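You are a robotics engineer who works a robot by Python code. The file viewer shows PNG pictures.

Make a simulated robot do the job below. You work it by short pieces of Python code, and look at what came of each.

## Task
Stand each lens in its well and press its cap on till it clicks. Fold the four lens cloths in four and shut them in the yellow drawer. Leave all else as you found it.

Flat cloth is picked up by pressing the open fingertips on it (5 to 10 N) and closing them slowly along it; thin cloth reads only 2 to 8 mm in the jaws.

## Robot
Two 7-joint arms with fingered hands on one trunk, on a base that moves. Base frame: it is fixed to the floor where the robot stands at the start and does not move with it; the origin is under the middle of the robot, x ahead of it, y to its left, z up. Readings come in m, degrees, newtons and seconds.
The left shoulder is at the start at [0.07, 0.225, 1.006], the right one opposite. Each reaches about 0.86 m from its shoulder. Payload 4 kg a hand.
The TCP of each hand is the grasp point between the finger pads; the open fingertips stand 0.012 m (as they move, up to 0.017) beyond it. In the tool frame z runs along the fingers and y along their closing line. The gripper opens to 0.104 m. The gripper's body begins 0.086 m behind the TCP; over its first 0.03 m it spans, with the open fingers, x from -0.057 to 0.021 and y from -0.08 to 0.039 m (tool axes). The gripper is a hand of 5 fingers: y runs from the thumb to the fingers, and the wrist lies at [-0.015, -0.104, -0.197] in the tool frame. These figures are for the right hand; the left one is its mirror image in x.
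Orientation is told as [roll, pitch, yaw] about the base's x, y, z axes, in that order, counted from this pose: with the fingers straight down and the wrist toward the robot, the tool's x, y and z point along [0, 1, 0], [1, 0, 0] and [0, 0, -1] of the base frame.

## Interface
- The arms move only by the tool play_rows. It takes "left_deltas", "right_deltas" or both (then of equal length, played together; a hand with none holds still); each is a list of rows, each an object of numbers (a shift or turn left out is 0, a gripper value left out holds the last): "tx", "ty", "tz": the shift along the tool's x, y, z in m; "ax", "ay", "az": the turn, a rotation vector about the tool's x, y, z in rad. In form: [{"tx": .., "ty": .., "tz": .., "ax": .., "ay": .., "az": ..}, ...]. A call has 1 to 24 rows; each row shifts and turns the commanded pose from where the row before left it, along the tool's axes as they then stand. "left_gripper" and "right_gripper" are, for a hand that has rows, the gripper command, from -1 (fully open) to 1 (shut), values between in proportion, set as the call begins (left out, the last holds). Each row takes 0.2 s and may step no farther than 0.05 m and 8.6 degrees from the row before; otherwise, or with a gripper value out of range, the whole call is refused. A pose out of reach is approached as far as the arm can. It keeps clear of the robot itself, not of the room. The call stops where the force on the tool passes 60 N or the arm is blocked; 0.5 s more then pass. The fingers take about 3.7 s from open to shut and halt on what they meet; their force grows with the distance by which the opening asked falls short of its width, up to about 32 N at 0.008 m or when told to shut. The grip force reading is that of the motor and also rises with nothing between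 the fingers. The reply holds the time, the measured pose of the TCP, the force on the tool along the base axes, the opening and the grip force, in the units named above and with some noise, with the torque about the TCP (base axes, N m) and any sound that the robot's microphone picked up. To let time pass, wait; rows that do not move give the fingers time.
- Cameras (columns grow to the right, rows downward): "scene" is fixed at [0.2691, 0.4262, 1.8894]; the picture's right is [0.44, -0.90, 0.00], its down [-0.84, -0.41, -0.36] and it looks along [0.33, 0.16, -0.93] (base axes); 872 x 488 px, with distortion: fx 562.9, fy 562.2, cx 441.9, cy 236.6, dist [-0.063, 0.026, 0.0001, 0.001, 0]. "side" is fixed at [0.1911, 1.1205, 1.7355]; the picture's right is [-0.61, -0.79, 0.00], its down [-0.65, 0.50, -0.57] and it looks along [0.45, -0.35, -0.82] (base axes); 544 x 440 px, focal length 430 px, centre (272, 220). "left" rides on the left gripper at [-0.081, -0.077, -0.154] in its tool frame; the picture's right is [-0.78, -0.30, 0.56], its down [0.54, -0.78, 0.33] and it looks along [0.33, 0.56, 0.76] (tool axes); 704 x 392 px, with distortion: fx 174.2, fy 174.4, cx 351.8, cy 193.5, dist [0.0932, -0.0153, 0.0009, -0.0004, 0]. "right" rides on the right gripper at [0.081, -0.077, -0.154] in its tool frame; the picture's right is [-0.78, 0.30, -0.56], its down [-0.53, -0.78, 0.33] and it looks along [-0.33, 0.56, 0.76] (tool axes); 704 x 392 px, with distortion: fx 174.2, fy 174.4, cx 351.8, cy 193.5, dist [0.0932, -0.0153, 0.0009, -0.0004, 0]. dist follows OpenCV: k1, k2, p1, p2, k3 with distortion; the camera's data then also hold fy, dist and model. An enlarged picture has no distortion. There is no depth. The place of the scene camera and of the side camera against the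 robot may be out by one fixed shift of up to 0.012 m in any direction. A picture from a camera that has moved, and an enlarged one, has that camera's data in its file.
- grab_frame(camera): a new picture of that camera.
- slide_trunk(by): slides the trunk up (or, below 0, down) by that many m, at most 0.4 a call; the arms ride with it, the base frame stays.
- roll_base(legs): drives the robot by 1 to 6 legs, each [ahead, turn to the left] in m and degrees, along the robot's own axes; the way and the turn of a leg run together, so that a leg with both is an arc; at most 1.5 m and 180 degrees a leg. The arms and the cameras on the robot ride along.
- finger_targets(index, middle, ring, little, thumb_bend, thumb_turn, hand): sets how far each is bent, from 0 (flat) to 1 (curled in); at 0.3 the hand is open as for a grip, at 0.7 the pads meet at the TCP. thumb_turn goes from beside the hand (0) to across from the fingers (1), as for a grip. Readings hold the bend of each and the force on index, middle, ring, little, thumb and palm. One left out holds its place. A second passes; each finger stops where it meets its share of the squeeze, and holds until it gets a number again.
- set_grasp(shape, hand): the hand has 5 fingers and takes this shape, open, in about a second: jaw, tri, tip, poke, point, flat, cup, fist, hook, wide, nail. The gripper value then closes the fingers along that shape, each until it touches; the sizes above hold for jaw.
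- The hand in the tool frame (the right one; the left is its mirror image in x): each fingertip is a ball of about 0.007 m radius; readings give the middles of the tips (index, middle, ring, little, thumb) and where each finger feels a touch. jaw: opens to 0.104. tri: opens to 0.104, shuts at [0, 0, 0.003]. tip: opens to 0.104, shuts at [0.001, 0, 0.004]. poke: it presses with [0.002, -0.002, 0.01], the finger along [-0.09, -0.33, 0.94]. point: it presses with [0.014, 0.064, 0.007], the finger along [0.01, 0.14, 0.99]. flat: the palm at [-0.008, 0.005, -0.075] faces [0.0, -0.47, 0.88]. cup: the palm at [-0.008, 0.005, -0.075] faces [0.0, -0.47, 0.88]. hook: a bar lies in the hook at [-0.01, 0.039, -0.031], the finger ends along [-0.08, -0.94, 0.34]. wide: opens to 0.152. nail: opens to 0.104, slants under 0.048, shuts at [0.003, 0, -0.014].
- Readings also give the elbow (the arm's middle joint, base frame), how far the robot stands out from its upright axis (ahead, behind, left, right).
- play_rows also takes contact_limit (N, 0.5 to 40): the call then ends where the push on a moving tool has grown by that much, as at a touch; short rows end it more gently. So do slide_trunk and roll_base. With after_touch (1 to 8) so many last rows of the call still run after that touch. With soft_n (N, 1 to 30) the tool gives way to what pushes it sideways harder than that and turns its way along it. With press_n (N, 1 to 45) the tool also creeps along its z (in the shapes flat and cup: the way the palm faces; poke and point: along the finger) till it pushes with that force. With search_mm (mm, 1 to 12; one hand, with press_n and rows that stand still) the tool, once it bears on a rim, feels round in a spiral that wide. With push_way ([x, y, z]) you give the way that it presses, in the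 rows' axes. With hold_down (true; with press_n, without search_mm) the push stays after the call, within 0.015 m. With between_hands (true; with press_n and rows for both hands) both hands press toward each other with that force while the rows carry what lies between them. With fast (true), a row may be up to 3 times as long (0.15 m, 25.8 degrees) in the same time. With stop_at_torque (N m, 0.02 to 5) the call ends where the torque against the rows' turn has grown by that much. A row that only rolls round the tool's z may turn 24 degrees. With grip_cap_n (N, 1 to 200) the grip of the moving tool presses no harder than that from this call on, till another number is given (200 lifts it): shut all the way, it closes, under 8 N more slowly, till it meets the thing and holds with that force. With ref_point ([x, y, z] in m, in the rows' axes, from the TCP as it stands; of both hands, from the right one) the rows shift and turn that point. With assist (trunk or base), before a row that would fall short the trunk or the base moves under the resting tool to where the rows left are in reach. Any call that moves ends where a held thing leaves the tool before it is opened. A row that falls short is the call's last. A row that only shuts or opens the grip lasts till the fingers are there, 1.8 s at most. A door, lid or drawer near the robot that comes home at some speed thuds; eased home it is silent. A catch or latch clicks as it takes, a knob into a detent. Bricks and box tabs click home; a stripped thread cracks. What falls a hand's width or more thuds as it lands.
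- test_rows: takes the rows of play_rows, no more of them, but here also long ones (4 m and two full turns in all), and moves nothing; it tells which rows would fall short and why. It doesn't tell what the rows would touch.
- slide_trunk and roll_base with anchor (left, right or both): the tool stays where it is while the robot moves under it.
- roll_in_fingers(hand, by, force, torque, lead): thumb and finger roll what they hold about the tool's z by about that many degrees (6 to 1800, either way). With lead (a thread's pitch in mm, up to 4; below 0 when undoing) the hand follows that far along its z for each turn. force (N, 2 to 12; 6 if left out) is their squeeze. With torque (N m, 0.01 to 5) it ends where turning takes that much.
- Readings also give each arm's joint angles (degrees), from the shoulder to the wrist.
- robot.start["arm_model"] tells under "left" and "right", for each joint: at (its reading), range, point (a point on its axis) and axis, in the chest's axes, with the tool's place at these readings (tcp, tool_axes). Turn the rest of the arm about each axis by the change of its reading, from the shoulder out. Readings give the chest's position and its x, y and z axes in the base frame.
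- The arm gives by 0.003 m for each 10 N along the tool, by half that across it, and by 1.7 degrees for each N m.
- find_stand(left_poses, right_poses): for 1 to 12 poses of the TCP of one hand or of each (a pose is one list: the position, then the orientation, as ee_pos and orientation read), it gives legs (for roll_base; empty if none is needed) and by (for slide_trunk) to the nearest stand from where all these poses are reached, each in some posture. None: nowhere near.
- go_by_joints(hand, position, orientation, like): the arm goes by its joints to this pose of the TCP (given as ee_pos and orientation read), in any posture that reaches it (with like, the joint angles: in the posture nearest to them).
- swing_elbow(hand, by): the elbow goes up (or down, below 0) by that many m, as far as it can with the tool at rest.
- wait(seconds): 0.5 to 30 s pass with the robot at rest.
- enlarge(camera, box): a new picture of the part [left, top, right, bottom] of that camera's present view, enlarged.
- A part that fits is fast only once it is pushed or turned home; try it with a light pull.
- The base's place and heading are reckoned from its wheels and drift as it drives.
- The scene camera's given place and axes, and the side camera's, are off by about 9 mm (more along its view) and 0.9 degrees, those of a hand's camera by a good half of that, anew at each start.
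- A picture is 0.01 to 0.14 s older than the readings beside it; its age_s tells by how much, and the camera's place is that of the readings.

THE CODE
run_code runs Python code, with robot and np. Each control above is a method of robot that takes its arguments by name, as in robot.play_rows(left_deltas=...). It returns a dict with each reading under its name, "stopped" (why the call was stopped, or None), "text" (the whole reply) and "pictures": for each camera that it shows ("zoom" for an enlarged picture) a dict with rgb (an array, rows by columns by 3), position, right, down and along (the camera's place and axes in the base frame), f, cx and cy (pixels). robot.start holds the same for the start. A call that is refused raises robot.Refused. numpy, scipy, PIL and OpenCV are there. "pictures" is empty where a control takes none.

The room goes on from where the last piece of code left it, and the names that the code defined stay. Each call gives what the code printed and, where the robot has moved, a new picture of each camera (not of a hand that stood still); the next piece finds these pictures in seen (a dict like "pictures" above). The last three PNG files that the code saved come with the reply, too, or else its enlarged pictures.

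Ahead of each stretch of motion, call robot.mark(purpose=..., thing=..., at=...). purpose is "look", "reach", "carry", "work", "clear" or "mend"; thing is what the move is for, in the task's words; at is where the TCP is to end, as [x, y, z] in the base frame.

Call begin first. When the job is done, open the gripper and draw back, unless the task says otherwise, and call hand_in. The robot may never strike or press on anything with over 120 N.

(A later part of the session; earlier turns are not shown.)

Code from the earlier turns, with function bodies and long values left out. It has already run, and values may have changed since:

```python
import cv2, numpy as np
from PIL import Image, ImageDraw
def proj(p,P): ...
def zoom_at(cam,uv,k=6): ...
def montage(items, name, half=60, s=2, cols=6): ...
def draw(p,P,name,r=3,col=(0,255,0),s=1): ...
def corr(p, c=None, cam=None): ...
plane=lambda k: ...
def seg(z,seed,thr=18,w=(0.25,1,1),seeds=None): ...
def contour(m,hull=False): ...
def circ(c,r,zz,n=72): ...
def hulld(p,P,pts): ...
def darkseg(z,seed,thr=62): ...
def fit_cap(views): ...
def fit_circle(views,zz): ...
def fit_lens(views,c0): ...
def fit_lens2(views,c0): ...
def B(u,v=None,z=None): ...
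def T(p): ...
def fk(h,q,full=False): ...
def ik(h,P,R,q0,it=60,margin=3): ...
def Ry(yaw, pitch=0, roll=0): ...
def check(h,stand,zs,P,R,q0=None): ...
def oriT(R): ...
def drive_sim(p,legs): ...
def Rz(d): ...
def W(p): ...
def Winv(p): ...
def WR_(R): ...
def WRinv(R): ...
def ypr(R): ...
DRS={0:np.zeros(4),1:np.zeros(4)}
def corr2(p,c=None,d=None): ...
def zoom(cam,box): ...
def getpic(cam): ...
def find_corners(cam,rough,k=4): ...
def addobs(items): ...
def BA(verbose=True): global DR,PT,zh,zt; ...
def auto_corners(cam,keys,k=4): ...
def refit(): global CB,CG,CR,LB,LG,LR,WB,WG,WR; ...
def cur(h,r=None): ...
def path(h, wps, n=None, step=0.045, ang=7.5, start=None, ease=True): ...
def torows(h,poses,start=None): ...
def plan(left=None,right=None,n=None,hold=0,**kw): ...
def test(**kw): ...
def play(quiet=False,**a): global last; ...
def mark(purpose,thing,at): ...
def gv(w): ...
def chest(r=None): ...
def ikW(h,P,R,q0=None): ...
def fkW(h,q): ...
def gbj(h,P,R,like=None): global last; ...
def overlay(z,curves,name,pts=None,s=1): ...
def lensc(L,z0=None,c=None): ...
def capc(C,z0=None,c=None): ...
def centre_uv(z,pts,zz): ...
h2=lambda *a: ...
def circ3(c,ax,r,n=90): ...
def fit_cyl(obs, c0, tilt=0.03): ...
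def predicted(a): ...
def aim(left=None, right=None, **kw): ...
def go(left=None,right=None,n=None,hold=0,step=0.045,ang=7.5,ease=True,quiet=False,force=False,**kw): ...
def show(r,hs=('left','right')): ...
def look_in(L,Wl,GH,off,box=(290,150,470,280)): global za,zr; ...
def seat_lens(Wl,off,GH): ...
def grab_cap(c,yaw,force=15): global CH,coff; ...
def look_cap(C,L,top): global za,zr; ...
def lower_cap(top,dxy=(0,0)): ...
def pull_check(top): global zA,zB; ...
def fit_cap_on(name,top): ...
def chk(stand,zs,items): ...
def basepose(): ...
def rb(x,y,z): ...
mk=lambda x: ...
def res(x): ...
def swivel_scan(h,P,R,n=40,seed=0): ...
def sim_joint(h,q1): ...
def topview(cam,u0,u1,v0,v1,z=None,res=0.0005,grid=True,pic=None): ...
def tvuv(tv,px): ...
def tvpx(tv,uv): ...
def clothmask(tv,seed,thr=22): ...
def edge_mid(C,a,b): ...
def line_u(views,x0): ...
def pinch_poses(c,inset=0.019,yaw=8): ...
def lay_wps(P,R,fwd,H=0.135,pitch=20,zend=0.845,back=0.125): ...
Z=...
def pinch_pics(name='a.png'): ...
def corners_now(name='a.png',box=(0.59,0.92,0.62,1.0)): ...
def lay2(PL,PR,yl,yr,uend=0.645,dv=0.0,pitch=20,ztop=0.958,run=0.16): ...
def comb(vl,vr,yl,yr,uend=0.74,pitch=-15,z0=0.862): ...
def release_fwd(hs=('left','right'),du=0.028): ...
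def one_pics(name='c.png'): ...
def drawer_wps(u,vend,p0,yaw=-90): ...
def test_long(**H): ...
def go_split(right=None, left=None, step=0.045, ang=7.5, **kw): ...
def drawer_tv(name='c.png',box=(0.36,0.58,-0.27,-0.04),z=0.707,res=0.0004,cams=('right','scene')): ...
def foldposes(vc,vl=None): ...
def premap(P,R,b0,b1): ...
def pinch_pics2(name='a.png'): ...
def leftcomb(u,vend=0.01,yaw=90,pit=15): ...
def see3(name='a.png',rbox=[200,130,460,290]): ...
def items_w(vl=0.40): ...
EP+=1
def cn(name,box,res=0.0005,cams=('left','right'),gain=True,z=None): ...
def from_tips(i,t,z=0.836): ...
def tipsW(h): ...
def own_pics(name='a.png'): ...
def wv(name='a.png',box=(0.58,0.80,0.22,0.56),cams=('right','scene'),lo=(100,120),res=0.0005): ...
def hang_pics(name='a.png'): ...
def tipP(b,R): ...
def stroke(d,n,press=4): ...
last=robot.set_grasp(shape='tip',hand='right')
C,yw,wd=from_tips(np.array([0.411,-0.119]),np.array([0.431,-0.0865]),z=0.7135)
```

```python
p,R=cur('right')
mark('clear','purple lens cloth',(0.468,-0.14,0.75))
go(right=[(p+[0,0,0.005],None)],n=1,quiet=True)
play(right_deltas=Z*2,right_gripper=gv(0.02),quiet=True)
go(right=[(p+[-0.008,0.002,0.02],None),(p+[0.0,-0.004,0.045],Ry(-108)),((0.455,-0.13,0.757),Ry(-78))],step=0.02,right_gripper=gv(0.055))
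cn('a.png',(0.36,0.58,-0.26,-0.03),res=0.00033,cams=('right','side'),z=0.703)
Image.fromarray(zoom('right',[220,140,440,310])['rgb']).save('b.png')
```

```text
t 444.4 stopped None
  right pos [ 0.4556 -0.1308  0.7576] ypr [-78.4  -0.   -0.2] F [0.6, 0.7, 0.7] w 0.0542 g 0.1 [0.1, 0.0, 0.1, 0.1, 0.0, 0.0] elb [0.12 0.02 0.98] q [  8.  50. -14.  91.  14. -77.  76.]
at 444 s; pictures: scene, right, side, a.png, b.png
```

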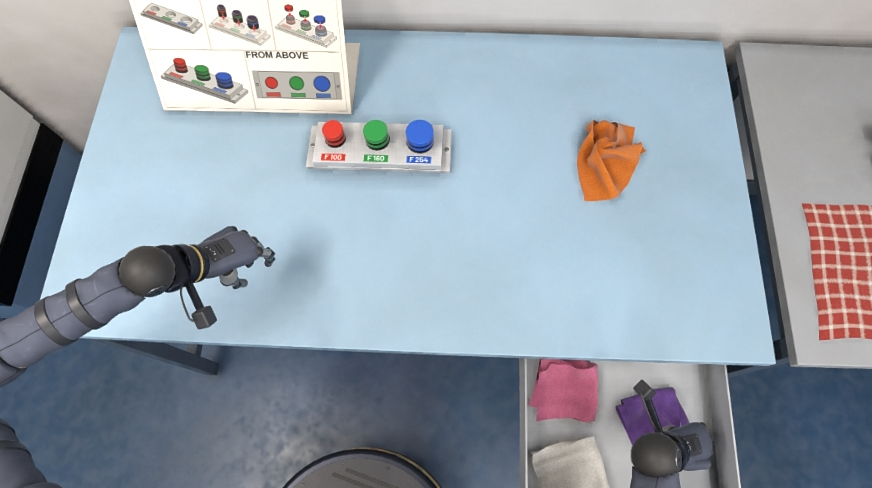

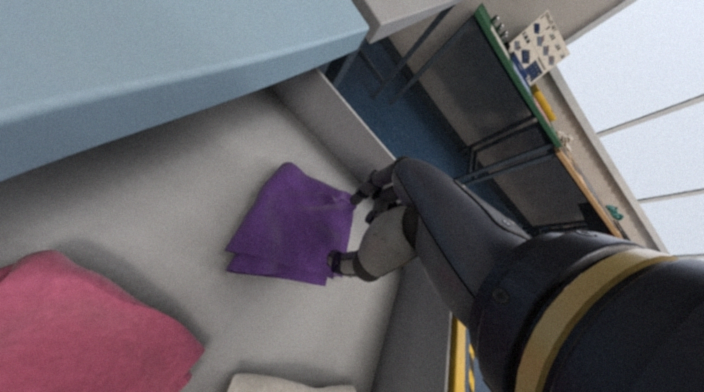

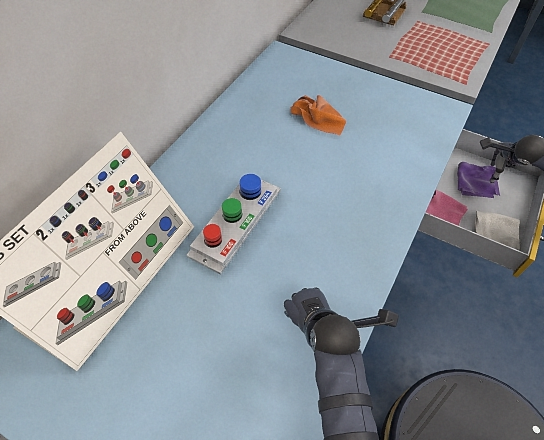

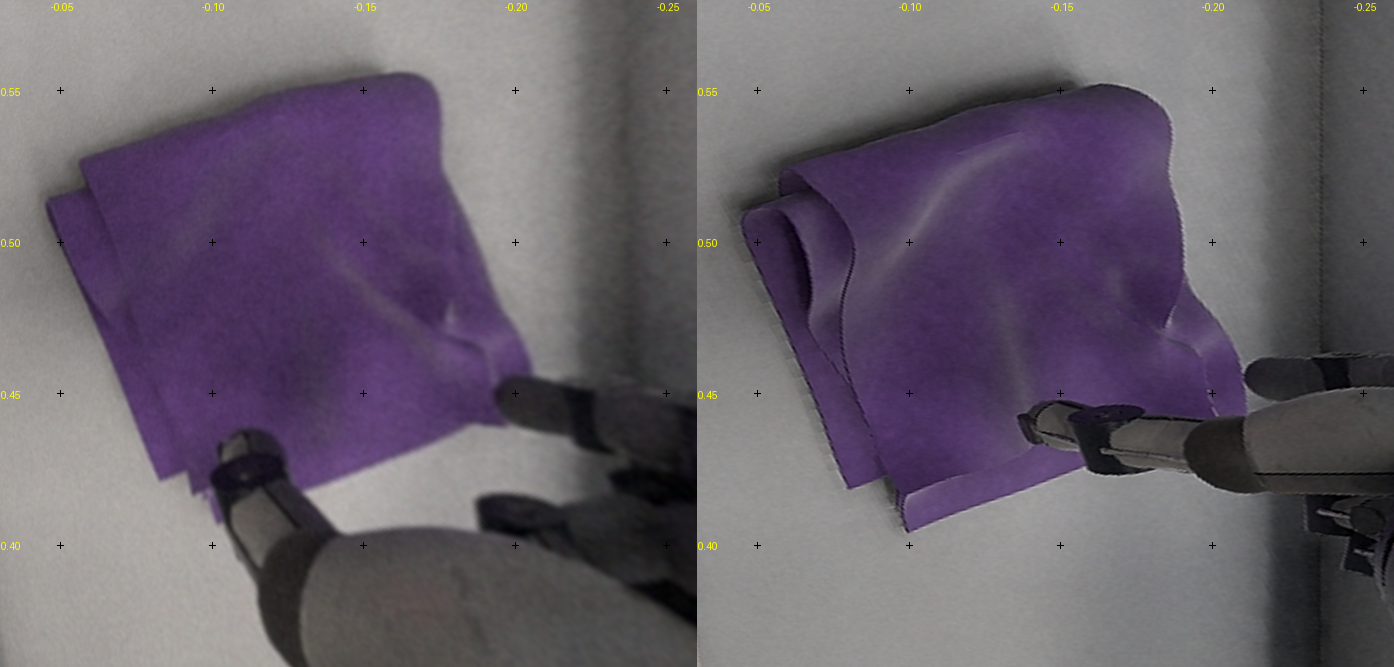

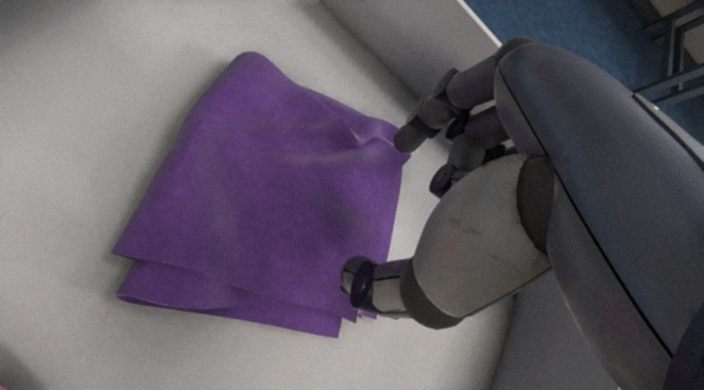

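```python
C=np.array([0.463,-0.137,0.716])
mark('carry','purple lens cloth',(0.54,-0.146,0.713))
go(right=[(C+[0,0,0.015],Ry(-72,0.8)),(C,None)],step=0.015,quiet=True)
play(right_deltas=Z*6,press_n=5.5); print(tipsW('right')[[0,4]].round(4))
p,R=cur('right')
a=plan(right=[((0.54,-0.146,p[2]),Ry(-90,0.8))],step=0.009); print(robot.test_rows(**a)['text'].split('\n')[0])
play(**a,press_n=5)
cn('a.png',(0.42,0.66,-0.26,-0.03),res=0.00033,cams=('right','scene'),z=0.703)
Image.fromarray(zoom('right',[220,120,440,290])['rgb']).save('b.png')
```

```text
t 447.3 stopped None
  right pos [ 0.4639 -0.1371  0.7142] ypr [-71.7   0.5   0.2] F [-1.1, 0.7, 6.9] w 0.0561 g 0.0 [0.0, 0.1, 0.0, 0.1, 0.0, 0.0] elb [0.12 0.03 0.97] q [  8.  47. -16.  83.  13. -65.  72.]
[[ 0.475  -0.17    0.7102]
 [ 0.4528 -0.1032  0.7107]]
every row is in reach
t 449.8 stopped None
  right pos [ 0.5395 -0.1455  0.7144] ypr [-90.    0.9   0.3] F [-0.3, 0.1, 6.1] w 0.0366 g 0.8 [0.0, 0.0, 0.0, 0.0, 0.1, 0.0] elb [0.23 0.06 0.96] q [ 28.  33. -20.  62.   1. -75.  80.]
at 450 s; pictures: scene, right, side, a.png, b.png
```

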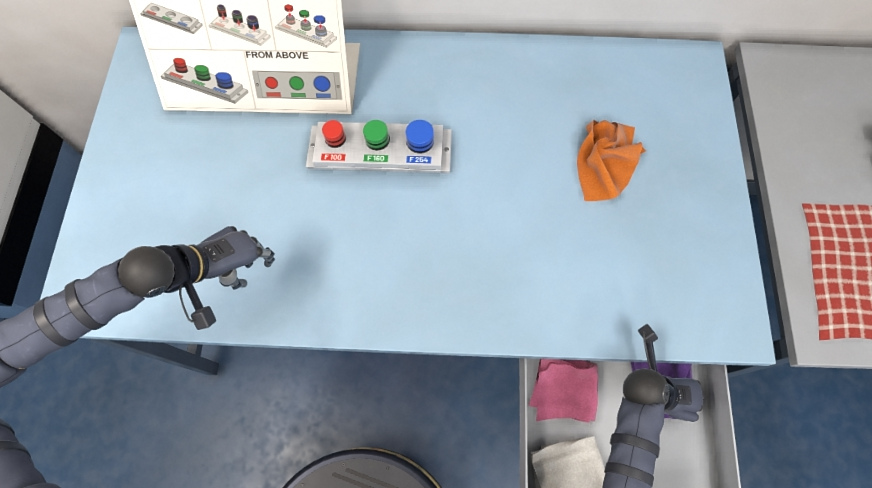

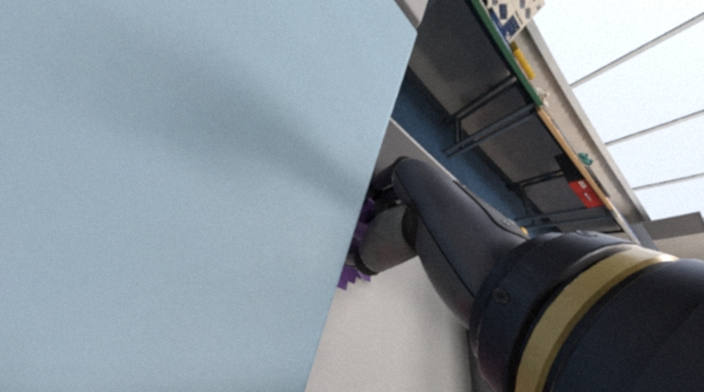

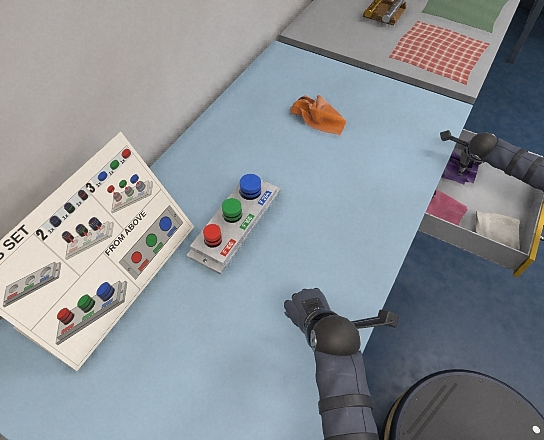

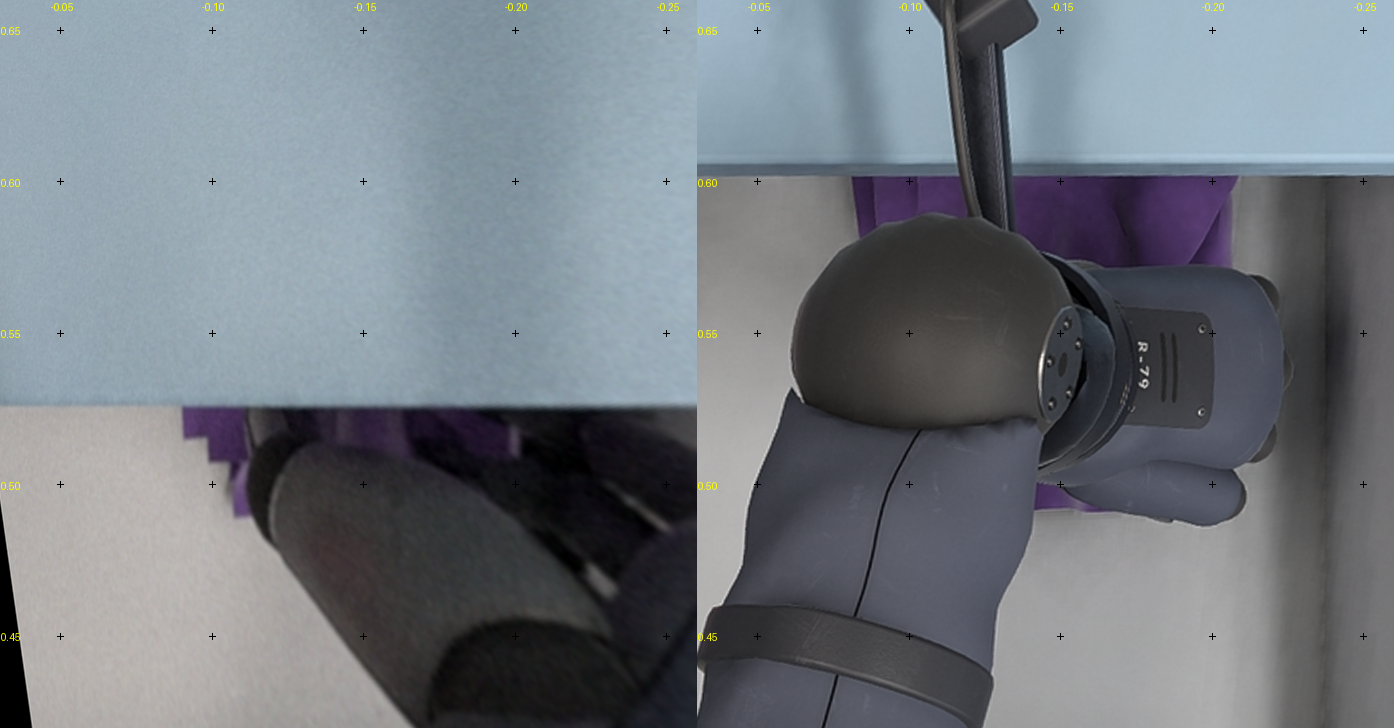

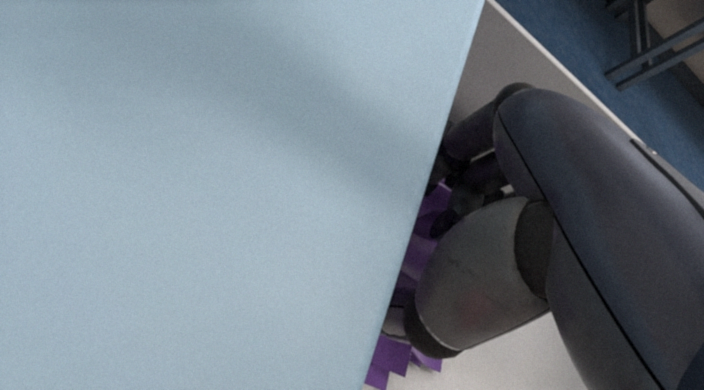

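```python
print(last['right_fingertips'])
play(right_deltas=Z*4,right_gripper=gv(0.061),grip_cap_n=30,press_n=5); print(last['right_fingertips'])
p,R=cur('right')
mark('clear','purple lens cloth',(0.47,-0.12,0.83))
go(right=[(p+[-0.002,0,0.03],None),((0.50,-0.135,0.79),Ry(-80)),((0.46,-0.12,0.84),Ry(-60))],step=0.03)
cn('a.png',(0.42,0.66,-0.26,-0.03),res=0.00033,cams=('right','scene'),z=0.703)
Image.fromarray(zoom('side',[420,135,520,216])['rgb']).save('b.png')
```

```text
[[-0.0002, 0.0246, 0.0036], [-0.0095, -0.004, -0.0489], [-0.0247, -0.007, -0.0564], [-0.0361, -0.0082, -0.0639], [-0.0004, -0.0255, 0.0032]]
t 451.7 stopped None
  right pos [ 0.5404 -0.1451  0.7141] ypr [-90.    0.8   0.4] F [0.6, 1.6, 5.5] w 0.044 g 2.1 [0.0, 0.0, 0.1, 0.1, 0.1, 0.0] elb [0.23 0.06 0.95] q [ 28.  33. -20.  62.   1. -75.  80.]
[[0.0002, 0.0241, 0.003], [-0.008, -0.0035, -0.0515], [-0.0252, -0.0071, -0.0586], [-0.0361, -0.0082, -0.065], [0.0001, -0.0289, 0.0034]]
t 452.6 stopped stopped in row 3 (right hand): the held thing left the tool; the commanded pose is now the measured one
  right pos [ 0.522  -0.1424  0.7657] ypr [-86.6   0.7   0. ] F [0.5, 0.2, 0.0] w 0.0573 g 0.1 [0.1, 0.0, 0.0, 0.0, 0.1, 0.0] elb [0.2  0.05 0.96] q [ 24.  38. -16.  76.   5. -82.  75.]
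  | stopped in row 3 (right hand): the held thing left the tool; the commanded pose is now the measured one
at 453 s; pictures: scene, right, side, a.png, b.png
```

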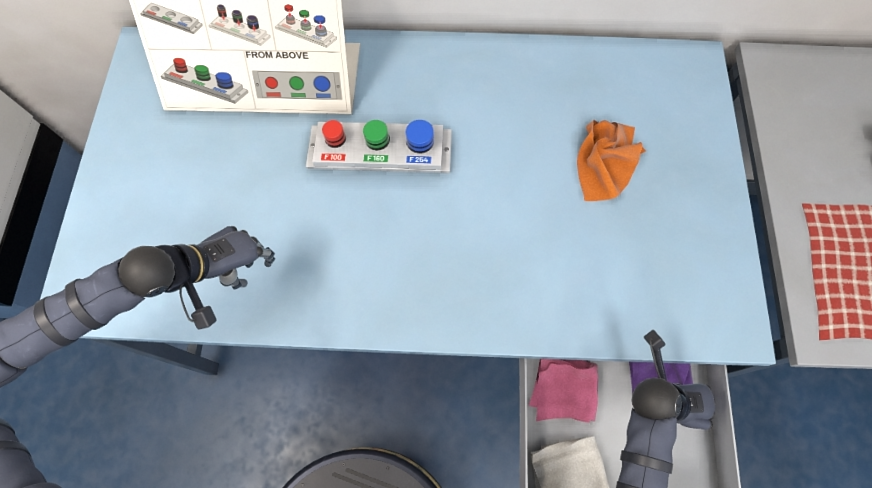

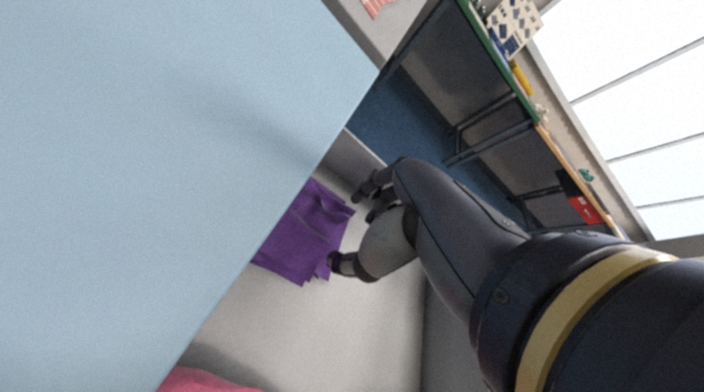

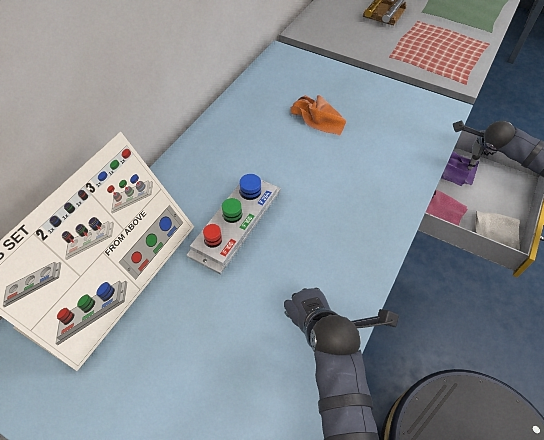

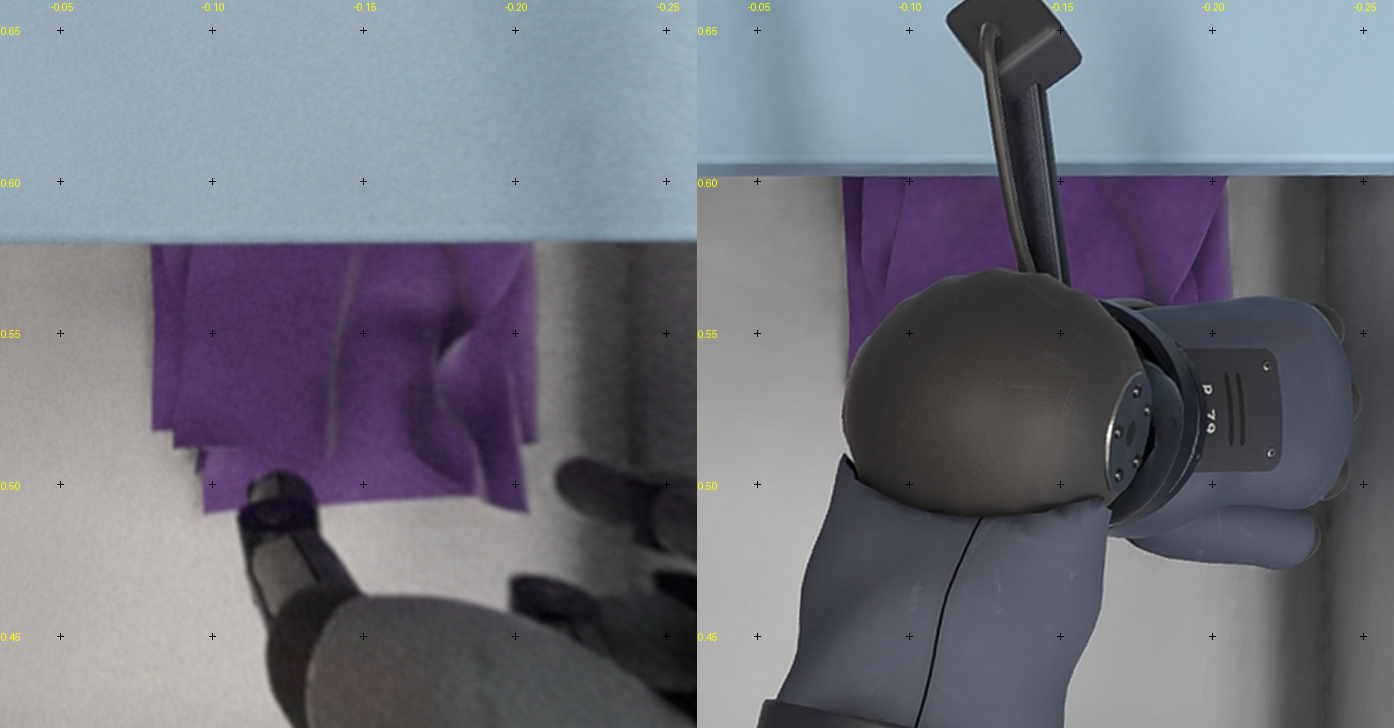

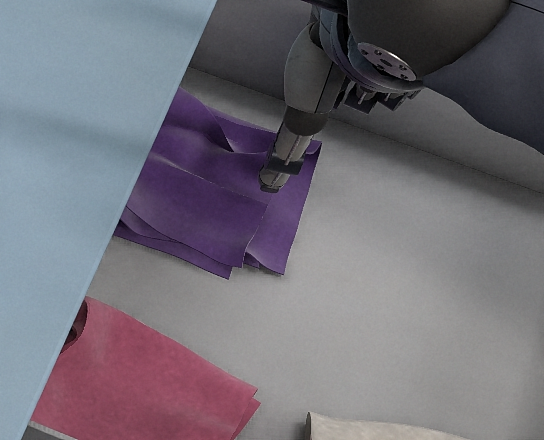

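```python
CO,yO,wO=from_tips(np.array([0.941,0.011]),np.array([0.897,0.023]),z=0.833); print(CO,yO,wO)
zs=chest()[0][2]
for legs in ([[0.16,0]],[[0.19,0]],[[0.22,0]]):
    chk(drive_sim(basepose(),legs).round(3),zs,[('or','right',CO,Ry(yO)),('up','right',(0.88,0.10,1.0),Ry(-10,15)),('up2','right',(0.86,0.25,1.17),Ry(0,40))])
print(last['stands out'])
```

```text
[0.919 0.017 0.833] -15.2551187030578 0.031107017003965454
[  0.29    0.461 -16.69 ] 1.1931844424928426
   or right [ 56.  25. -49.  57.  38. -57.  22.] 0.0 0.0 [0.5  0.03 1.03]
   up right [ 59.  37. -51.  98.  33. -70.  41.] 0.0 0.0 [ 0.47 -0.02  1.06]
   up2 right [ 68.  29. -52. 118.  19. -76.  52.] 0.0 0.0 [0.52 0.01 1.09]
[  0.319   0.453 -16.69 ] 1.1931844424928426
   or right [ 52.  30. -49.  68.  37. -60.  27.] 0.0 0.0 [0.51 0.   1.02]
   up right [ 57.  41. -52. 105.  33. -72.  45.] 0.0 0.0 [ 0.48 -0.04  1.06]
   up2 right [ 69.  31. -54. 124.  19. -80.  55.] 0.0 0.0 [ 0.54 -0.01  1.1 ]
[  0.348   0.444 -16.69 ] 1.1931844424928426
   or right [ 48.  35. -49.  78.  36. -62.  32.] 0.0 0.0 [ 0.51 -0.02  1.02]
   up right [ 56.  44. -52. 112.  33. -74.  48.] 0.0 0.0 [ 0.49 -0.06  1.07]
   up2 right [ 71.  32. -56. 129.  20. -84.  60.] 0.0 0.0 [ 0.57 -0.03  1.11]
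[0.59, 0.27, 0.61, 0.57]
at 453 s; pictures: none, as the robot has not moved
```

```python
b0=basepose(); legs=[[0.14,0]]; b1=drive_sim(b0,legs)
hr=premap(CO+[-0.02,0.005,0.055],Ry(yO),b0,b1); print(hr[0])
wr=[((0.515,-0.12,0.85),Ry(-72)),((0.62,-0.04,0.895),Ry(-45)),hr]; wl=[((0.64,0.66,0.95),Ry(-55,20))]
test(left=wl,right=wr)
mark('reach','orange lens cloth',CO+[-0.02,0.005,0.055])
go(left=wl,right=wr,right_gripper=gv(0.032),quiet=True)
last=robot.roll_base(legs=legs)
EP+=1; DRS[EP]=DRS[EP-1].copy(); DR=DRS[EP]
show(last); print(basepose())
items=[]
for cam in ('left','right'):
    items+=auto_corners(cam,['oN','hFL','hFR','hNL','hNR'])
montage(items,'b.png')
cn('a.png',(0.86,1.11,-0.13,0.08),res=0.00035,cams=('right','scene'))
```

```text
[0.7649 0.0622 0.888 ]
{'left_deltas': 11, 'right_deltas': 11} every row is in reach
left fingertips at the last pose, as now bent (base frame): [[0.352, 0.834, 0.955], [0.318, 0.867, 0.993], [0.322, 0.883, 0.999], [0.325, 0.894, 1.005], [0.309, 0.862, 0.937]]
right fingertips at the last pose, as now bent (base frame): [[0.709, 0.348, 0.883], [0.67, 0.335, 0.934], [0.669, 0.318, 0.944], [0.669, 0.306, 0.951], [0.635, 0.339, 0.884]]
t 457.1 stopped None
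  left pos [0.7752 0.6194 0.9496] ypr [-55.1  20.    0. ] F [0.3, -1.7, -1.8] w 0.0409 g 0.1 [0.0, 0.0, 0.1, 0.1, 0.0, 0.0] elb [0.5  0.98 1.21] q [ 31.  96. -54. 128.  90. -12. -12.]
  right pos [0.898  0.0212 0.8872] ypr [-15.4  -0.1   0. ] F [0.4, -0.1, -1.3] w 0.0329 g 0.0 [0.0, 0.0, 0.1, 0.0, 0.0, 0.1] elb [0.49 0.05 1.02] q [ 54.  22. -33.  63.  30. -69.  16.]
[  0.2707   0.471  -16.5902]
Traceback (most recent call last):
  File "code171", line 12, in <module>
    items+=auto_corners(cam,['oN','hFL','hFR','hNL','hNR'])
           ~~~~~~~~~~~~^^^^^^^^^^^^^^^^^^^^^^^^^^^^^^^^^^^^
  File "code20", line 51, in auto_corners
    return find_corners(cam,rough,k)
  File "code19", line 22, in find_corners
    z=zoom_at(cam,uv,k); q=tozoom(p,z,uv); c=proj(corr2(z),cen[key[0]])
                                                           ~~~^^^^^^^^
KeyError: 'h'
at 457 s; pictures: scene, right, left, side, 1315_zoom.png, 1316_zoom.png
```

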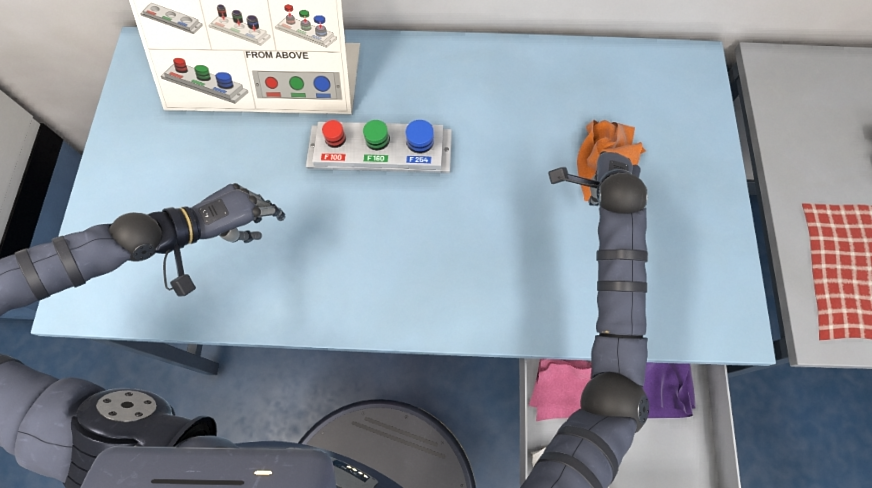

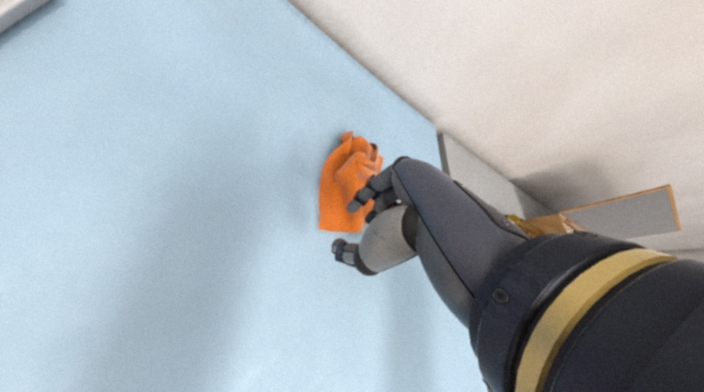

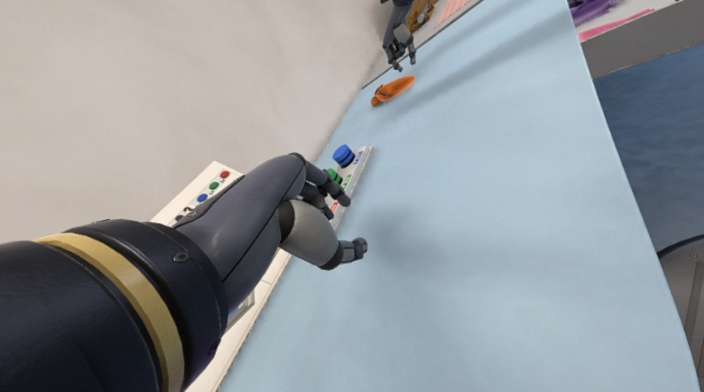

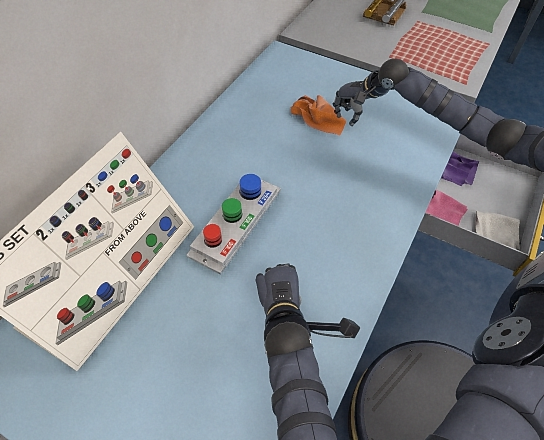

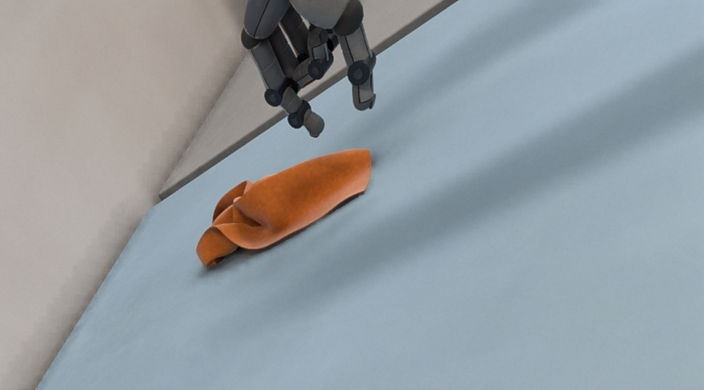

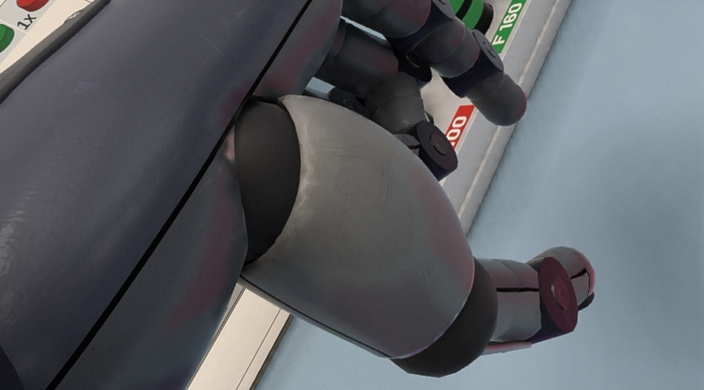

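```python
cn('a.png',(0.87,1.00,-0.06,0.07),res=0.0002,cams=('right',))
```

```text
at 457 s; pictures: a.png
```

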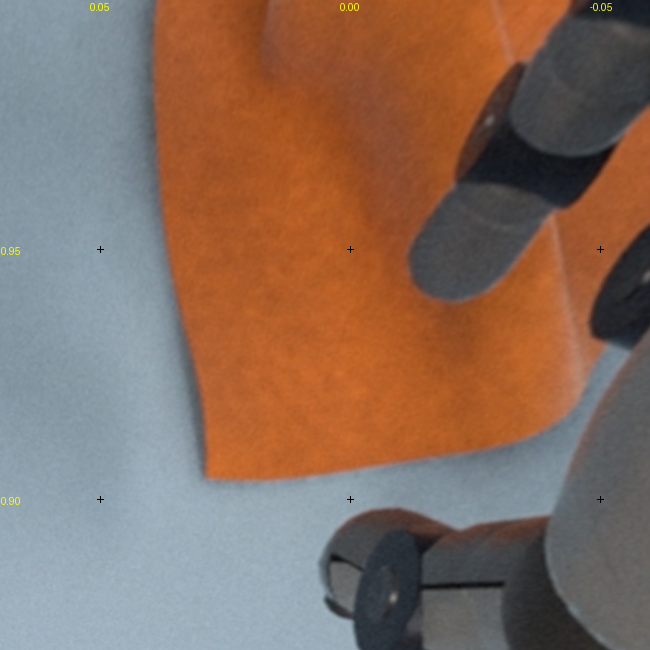

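```python
CO,yO,wO=from_tips(np.array([0.9405,0.012]),np.array([0.8955,0.0225]),z=0.836); print(CO,yO,wO)
mark('reach','orange lens cloth',CO)
go(right=[(CO+[-0.003,0.001,0.018],Ry(yO,0.2)),(CO,None)],step=0.016,quiet=True)
play(right_deltas=Z*6,press_n=7); print(tipsW('right')[[0,4]].round(4))
def rp(name): Image.fromarray(zoom('right',[285,170,395,265])['rgb']).save(name)
rp('b.png')
mark('work','orange lens cloth',CO)
play(right_deltas=Z*2,right_gripper=gv(0.016),grip_cap_n=6,press_n=7)
rp('a.png')
```

```text
[0.918  0.0173 0.836 ] -13.13402230639631 0.03170876540224813
t 459.9 stopped None
  right pos [0.9186 0.0177 0.8327] ypr [-13.3   0.6   0.3] F [1.2, -0.4, 7.0] w 0.0307 g 0.0 [0.0, 0.0, 0.0, 0.0, 6.7, 0.1] elb [0.5  0.07 1.02] q [ 54.  18. -33.  48.  31. -57.   9.]
[[0.9412 0.0131 0.829 ]
 [0.8955 0.0236 0.8294]]
t 461.6 stopped None
  right pos [0.9185 0.0176 0.8309] ypr [-13.4   0.8   0.3] F [1.1, 0.9, 6.6] w 0.0121 g 1.9 [3.7, 0.0, 0.0, 0.1, 1.4, 0.1] elb [0.5  0.07 1.02] q [ 54.  18. -33.  48.  31. -56.   9.]
at 462 s; pictures: scene, right, side, b.png, a.png
```

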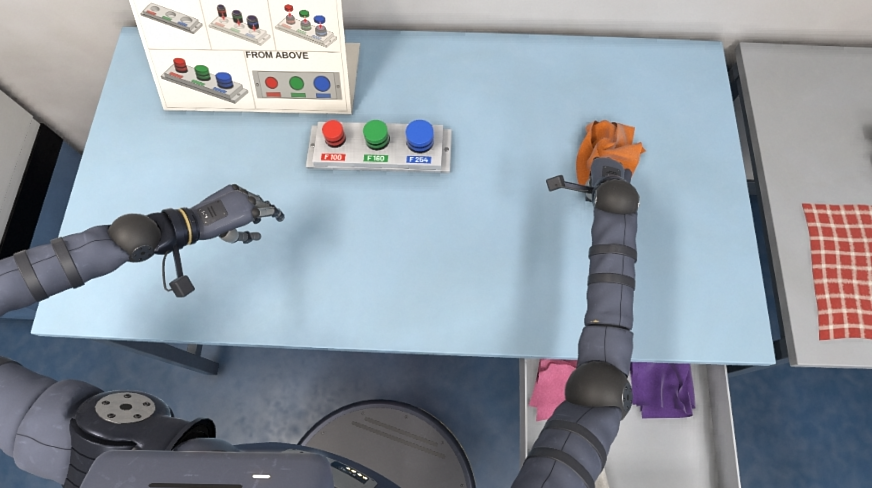

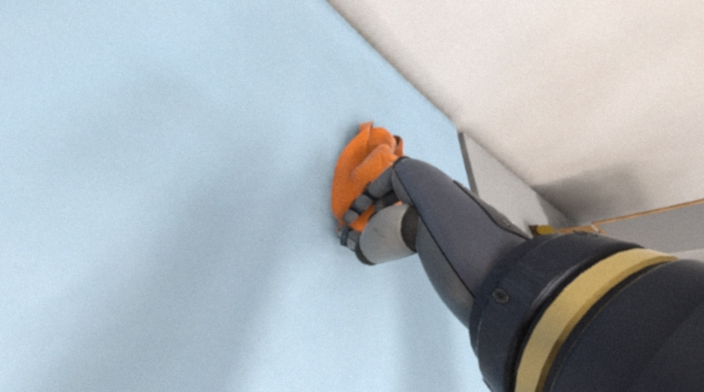

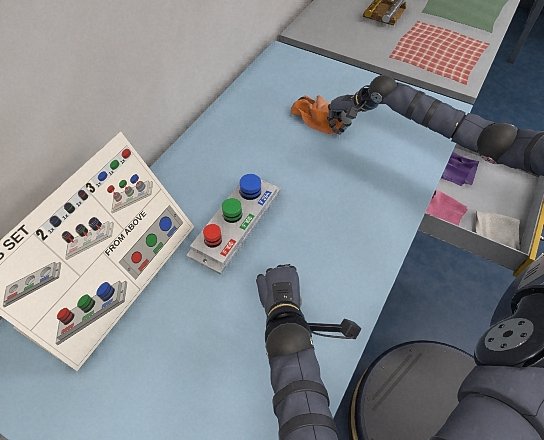

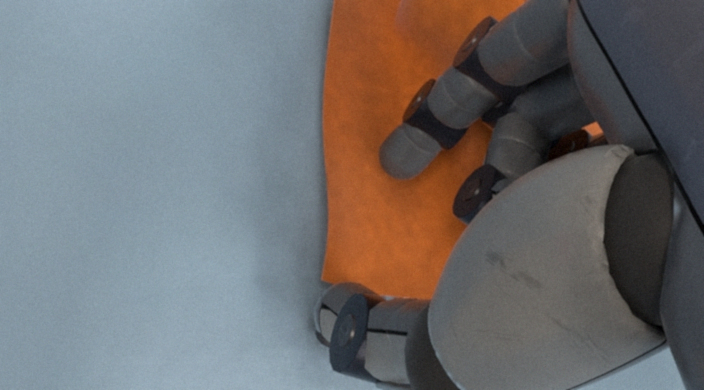

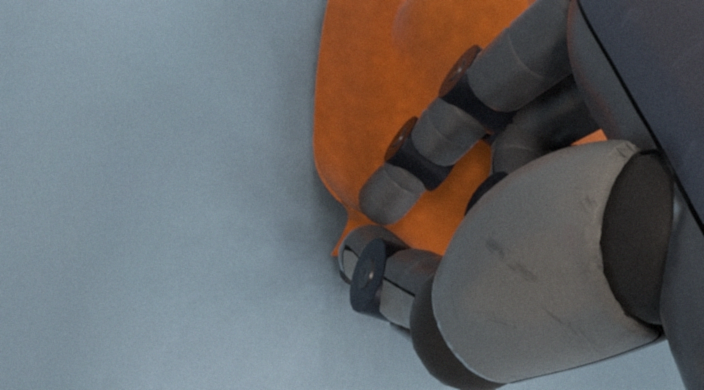

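```python
play(right_deltas=Z*3,right_gripper=1,grip_cap_n=13,press_n=6)
rp('b.png')
p,R=cur('right')
go(right=[(p+[0,0,0.03],None)],step=0.009,hold=1)
rp('a.png')
uv=proj(corr2(getpic('left')),B(cur('right')[0])); Image.fromarray(zoom_at('left',uv+[0,8],6)['rgb']).save('c.png')
```

```text
t 463.0 stopped None
  right pos [0.9185 0.018  0.8314] ypr [-13.3   0.7   0.3] F [-0.8, 1.0, 6.1] w 0.0065 g 13.0 [2.8, 0.1, 0.1, 0.0, 1.7, 0.1] elb [0.5  0.07 1.02] q [ 54.  18. -33.  48.  31. -56.   9.]
t 464.4 stopped None
  right pos [0.9181 0.0183 0.8621] ypr [-13.4   0.4   0.2] F [1.5, -0.4, 0.2] w 0.0053 g 12.8 [0.0, 0.1, 0.1, 0.0, 0.0, 0.0] elb [0.5  0.06 1.03] q [ 56.  19. -33.  53.  31. -62.  10.]
at 465 s; pictures: scene, right, side, b.png, a.png, c.png
```

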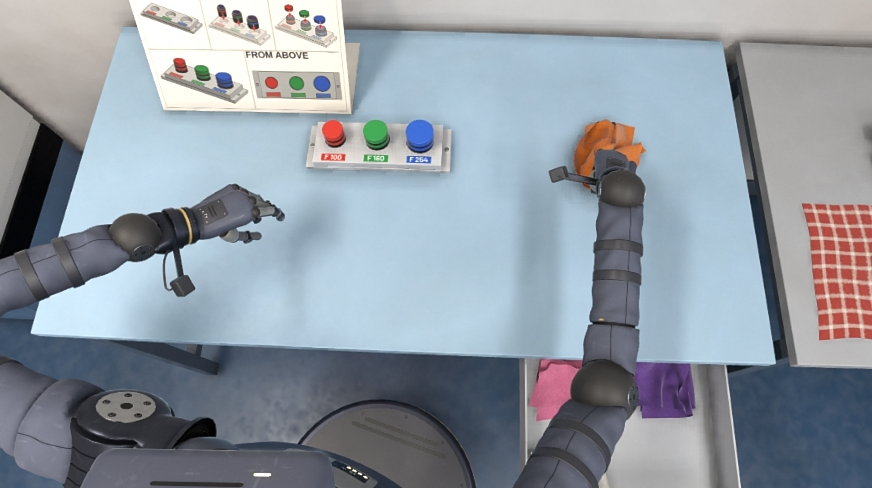

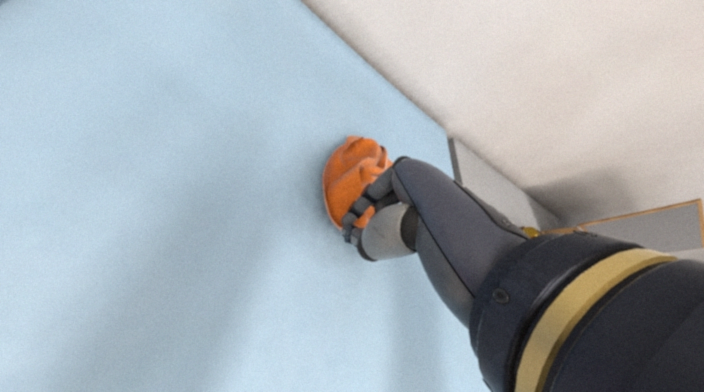

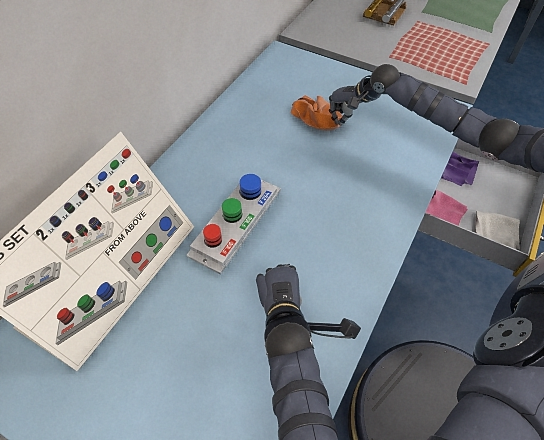

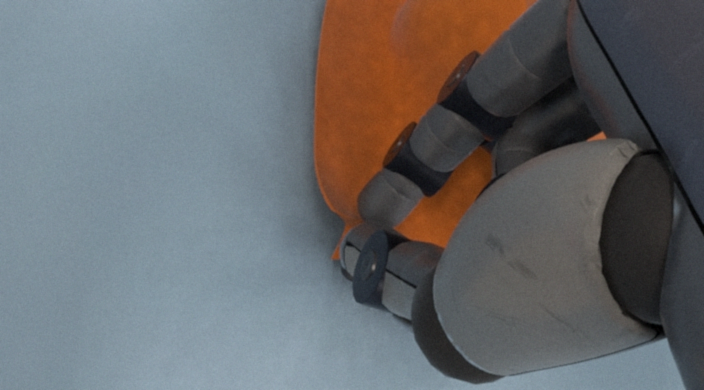

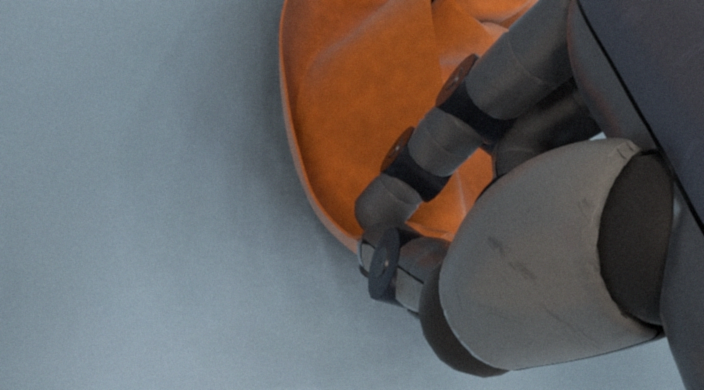

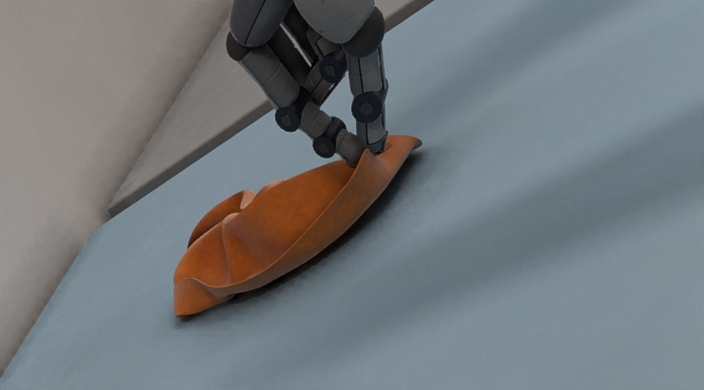

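```python
w=[((0.925,0.03,0.98),Ry(-10,8)),((0.91,0.10,1.13),Ry(-3,22)),((0.87,0.24,1.185),Ry(8,30))]
test(right=w,step=0.03)
mark('carry','orange lens cloth',(0.736,0.28,1.185))
go(right=w,step=0.03)
Image.fromarray(getpic('side')['rgb']).save('a.png')
print(last['right_grip_width'])
```

```text
{'right_deltas': 16} every row is in reach
right fingertips at the last pose, as now bent (base frame): [[0.704, 0.552, 1.184], [0.679, 0.525, 1.234], [0.683, 0.507, 1.24], [0.685, 0.495, 1.242], [0.7, 0.542, 1.181]]
t 466.2 stopped stopped in row 7 (right hand): the held thing left the tool; the commanded pose is now the measured one
  right pos [0.9237 0.0411 1.0244] ypr [-8.2 11.4 -0.3] F [1.2, -0.3, -1.9] w 0.0 g 4.6 [0.1, 0.0, 0.0, 0.0, 0.0, 0.1] elb [0.5  0.04 1.06] q [ 61.  23. -29.  72.  33. -72.  11.]
  | stopped in row 7 (right hand): the held thing left the tool; the commanded pose is now the measured one
0.0
at 466 s; pictures: scene, right, side, a.png
```

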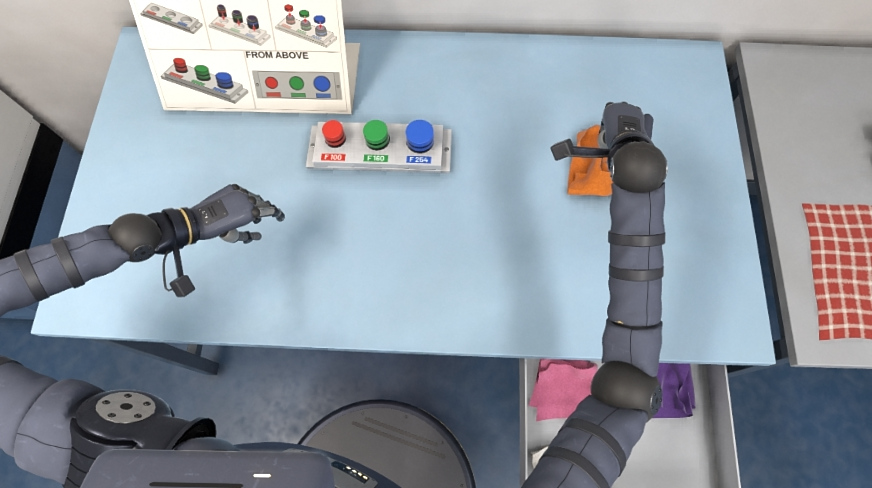

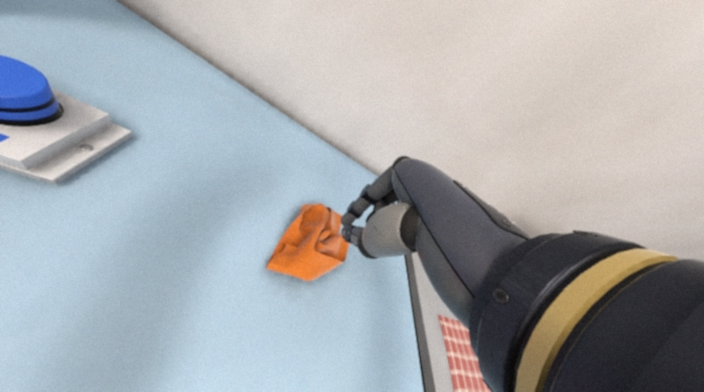

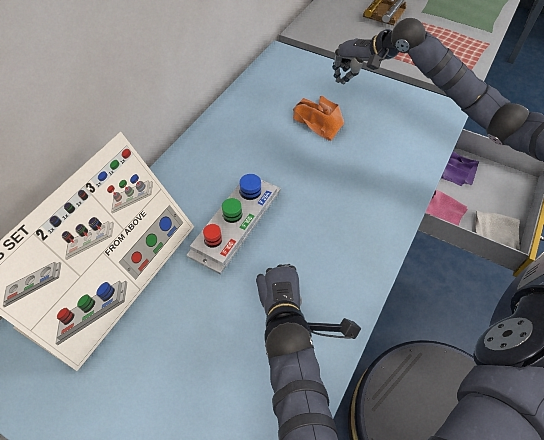

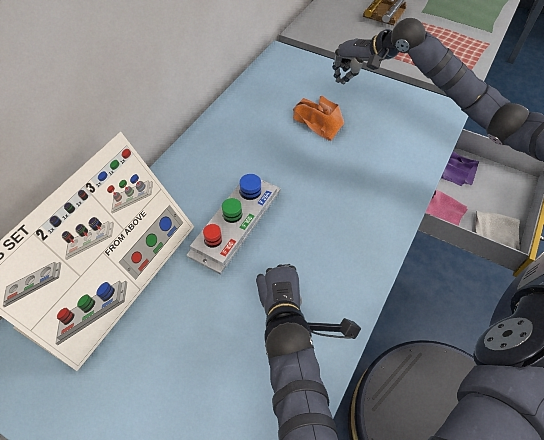

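```python
cn('a.png',(0.84,1.12,-0.16,0.12),cams=('right','scene'))
from PIL import Image
p=robot.grab_frame(camera='scene')['pictures']['scene']; Image.fromarray(p['rgb']).save('b.png')
p=robot.grab_frame(camera='right')['pictures']['right']; Image.fromarray(p['rgb']).resize((1408,784)).save('c.png')
```

```text
at 466 s; pictures: a.png, b.png, c.png
```

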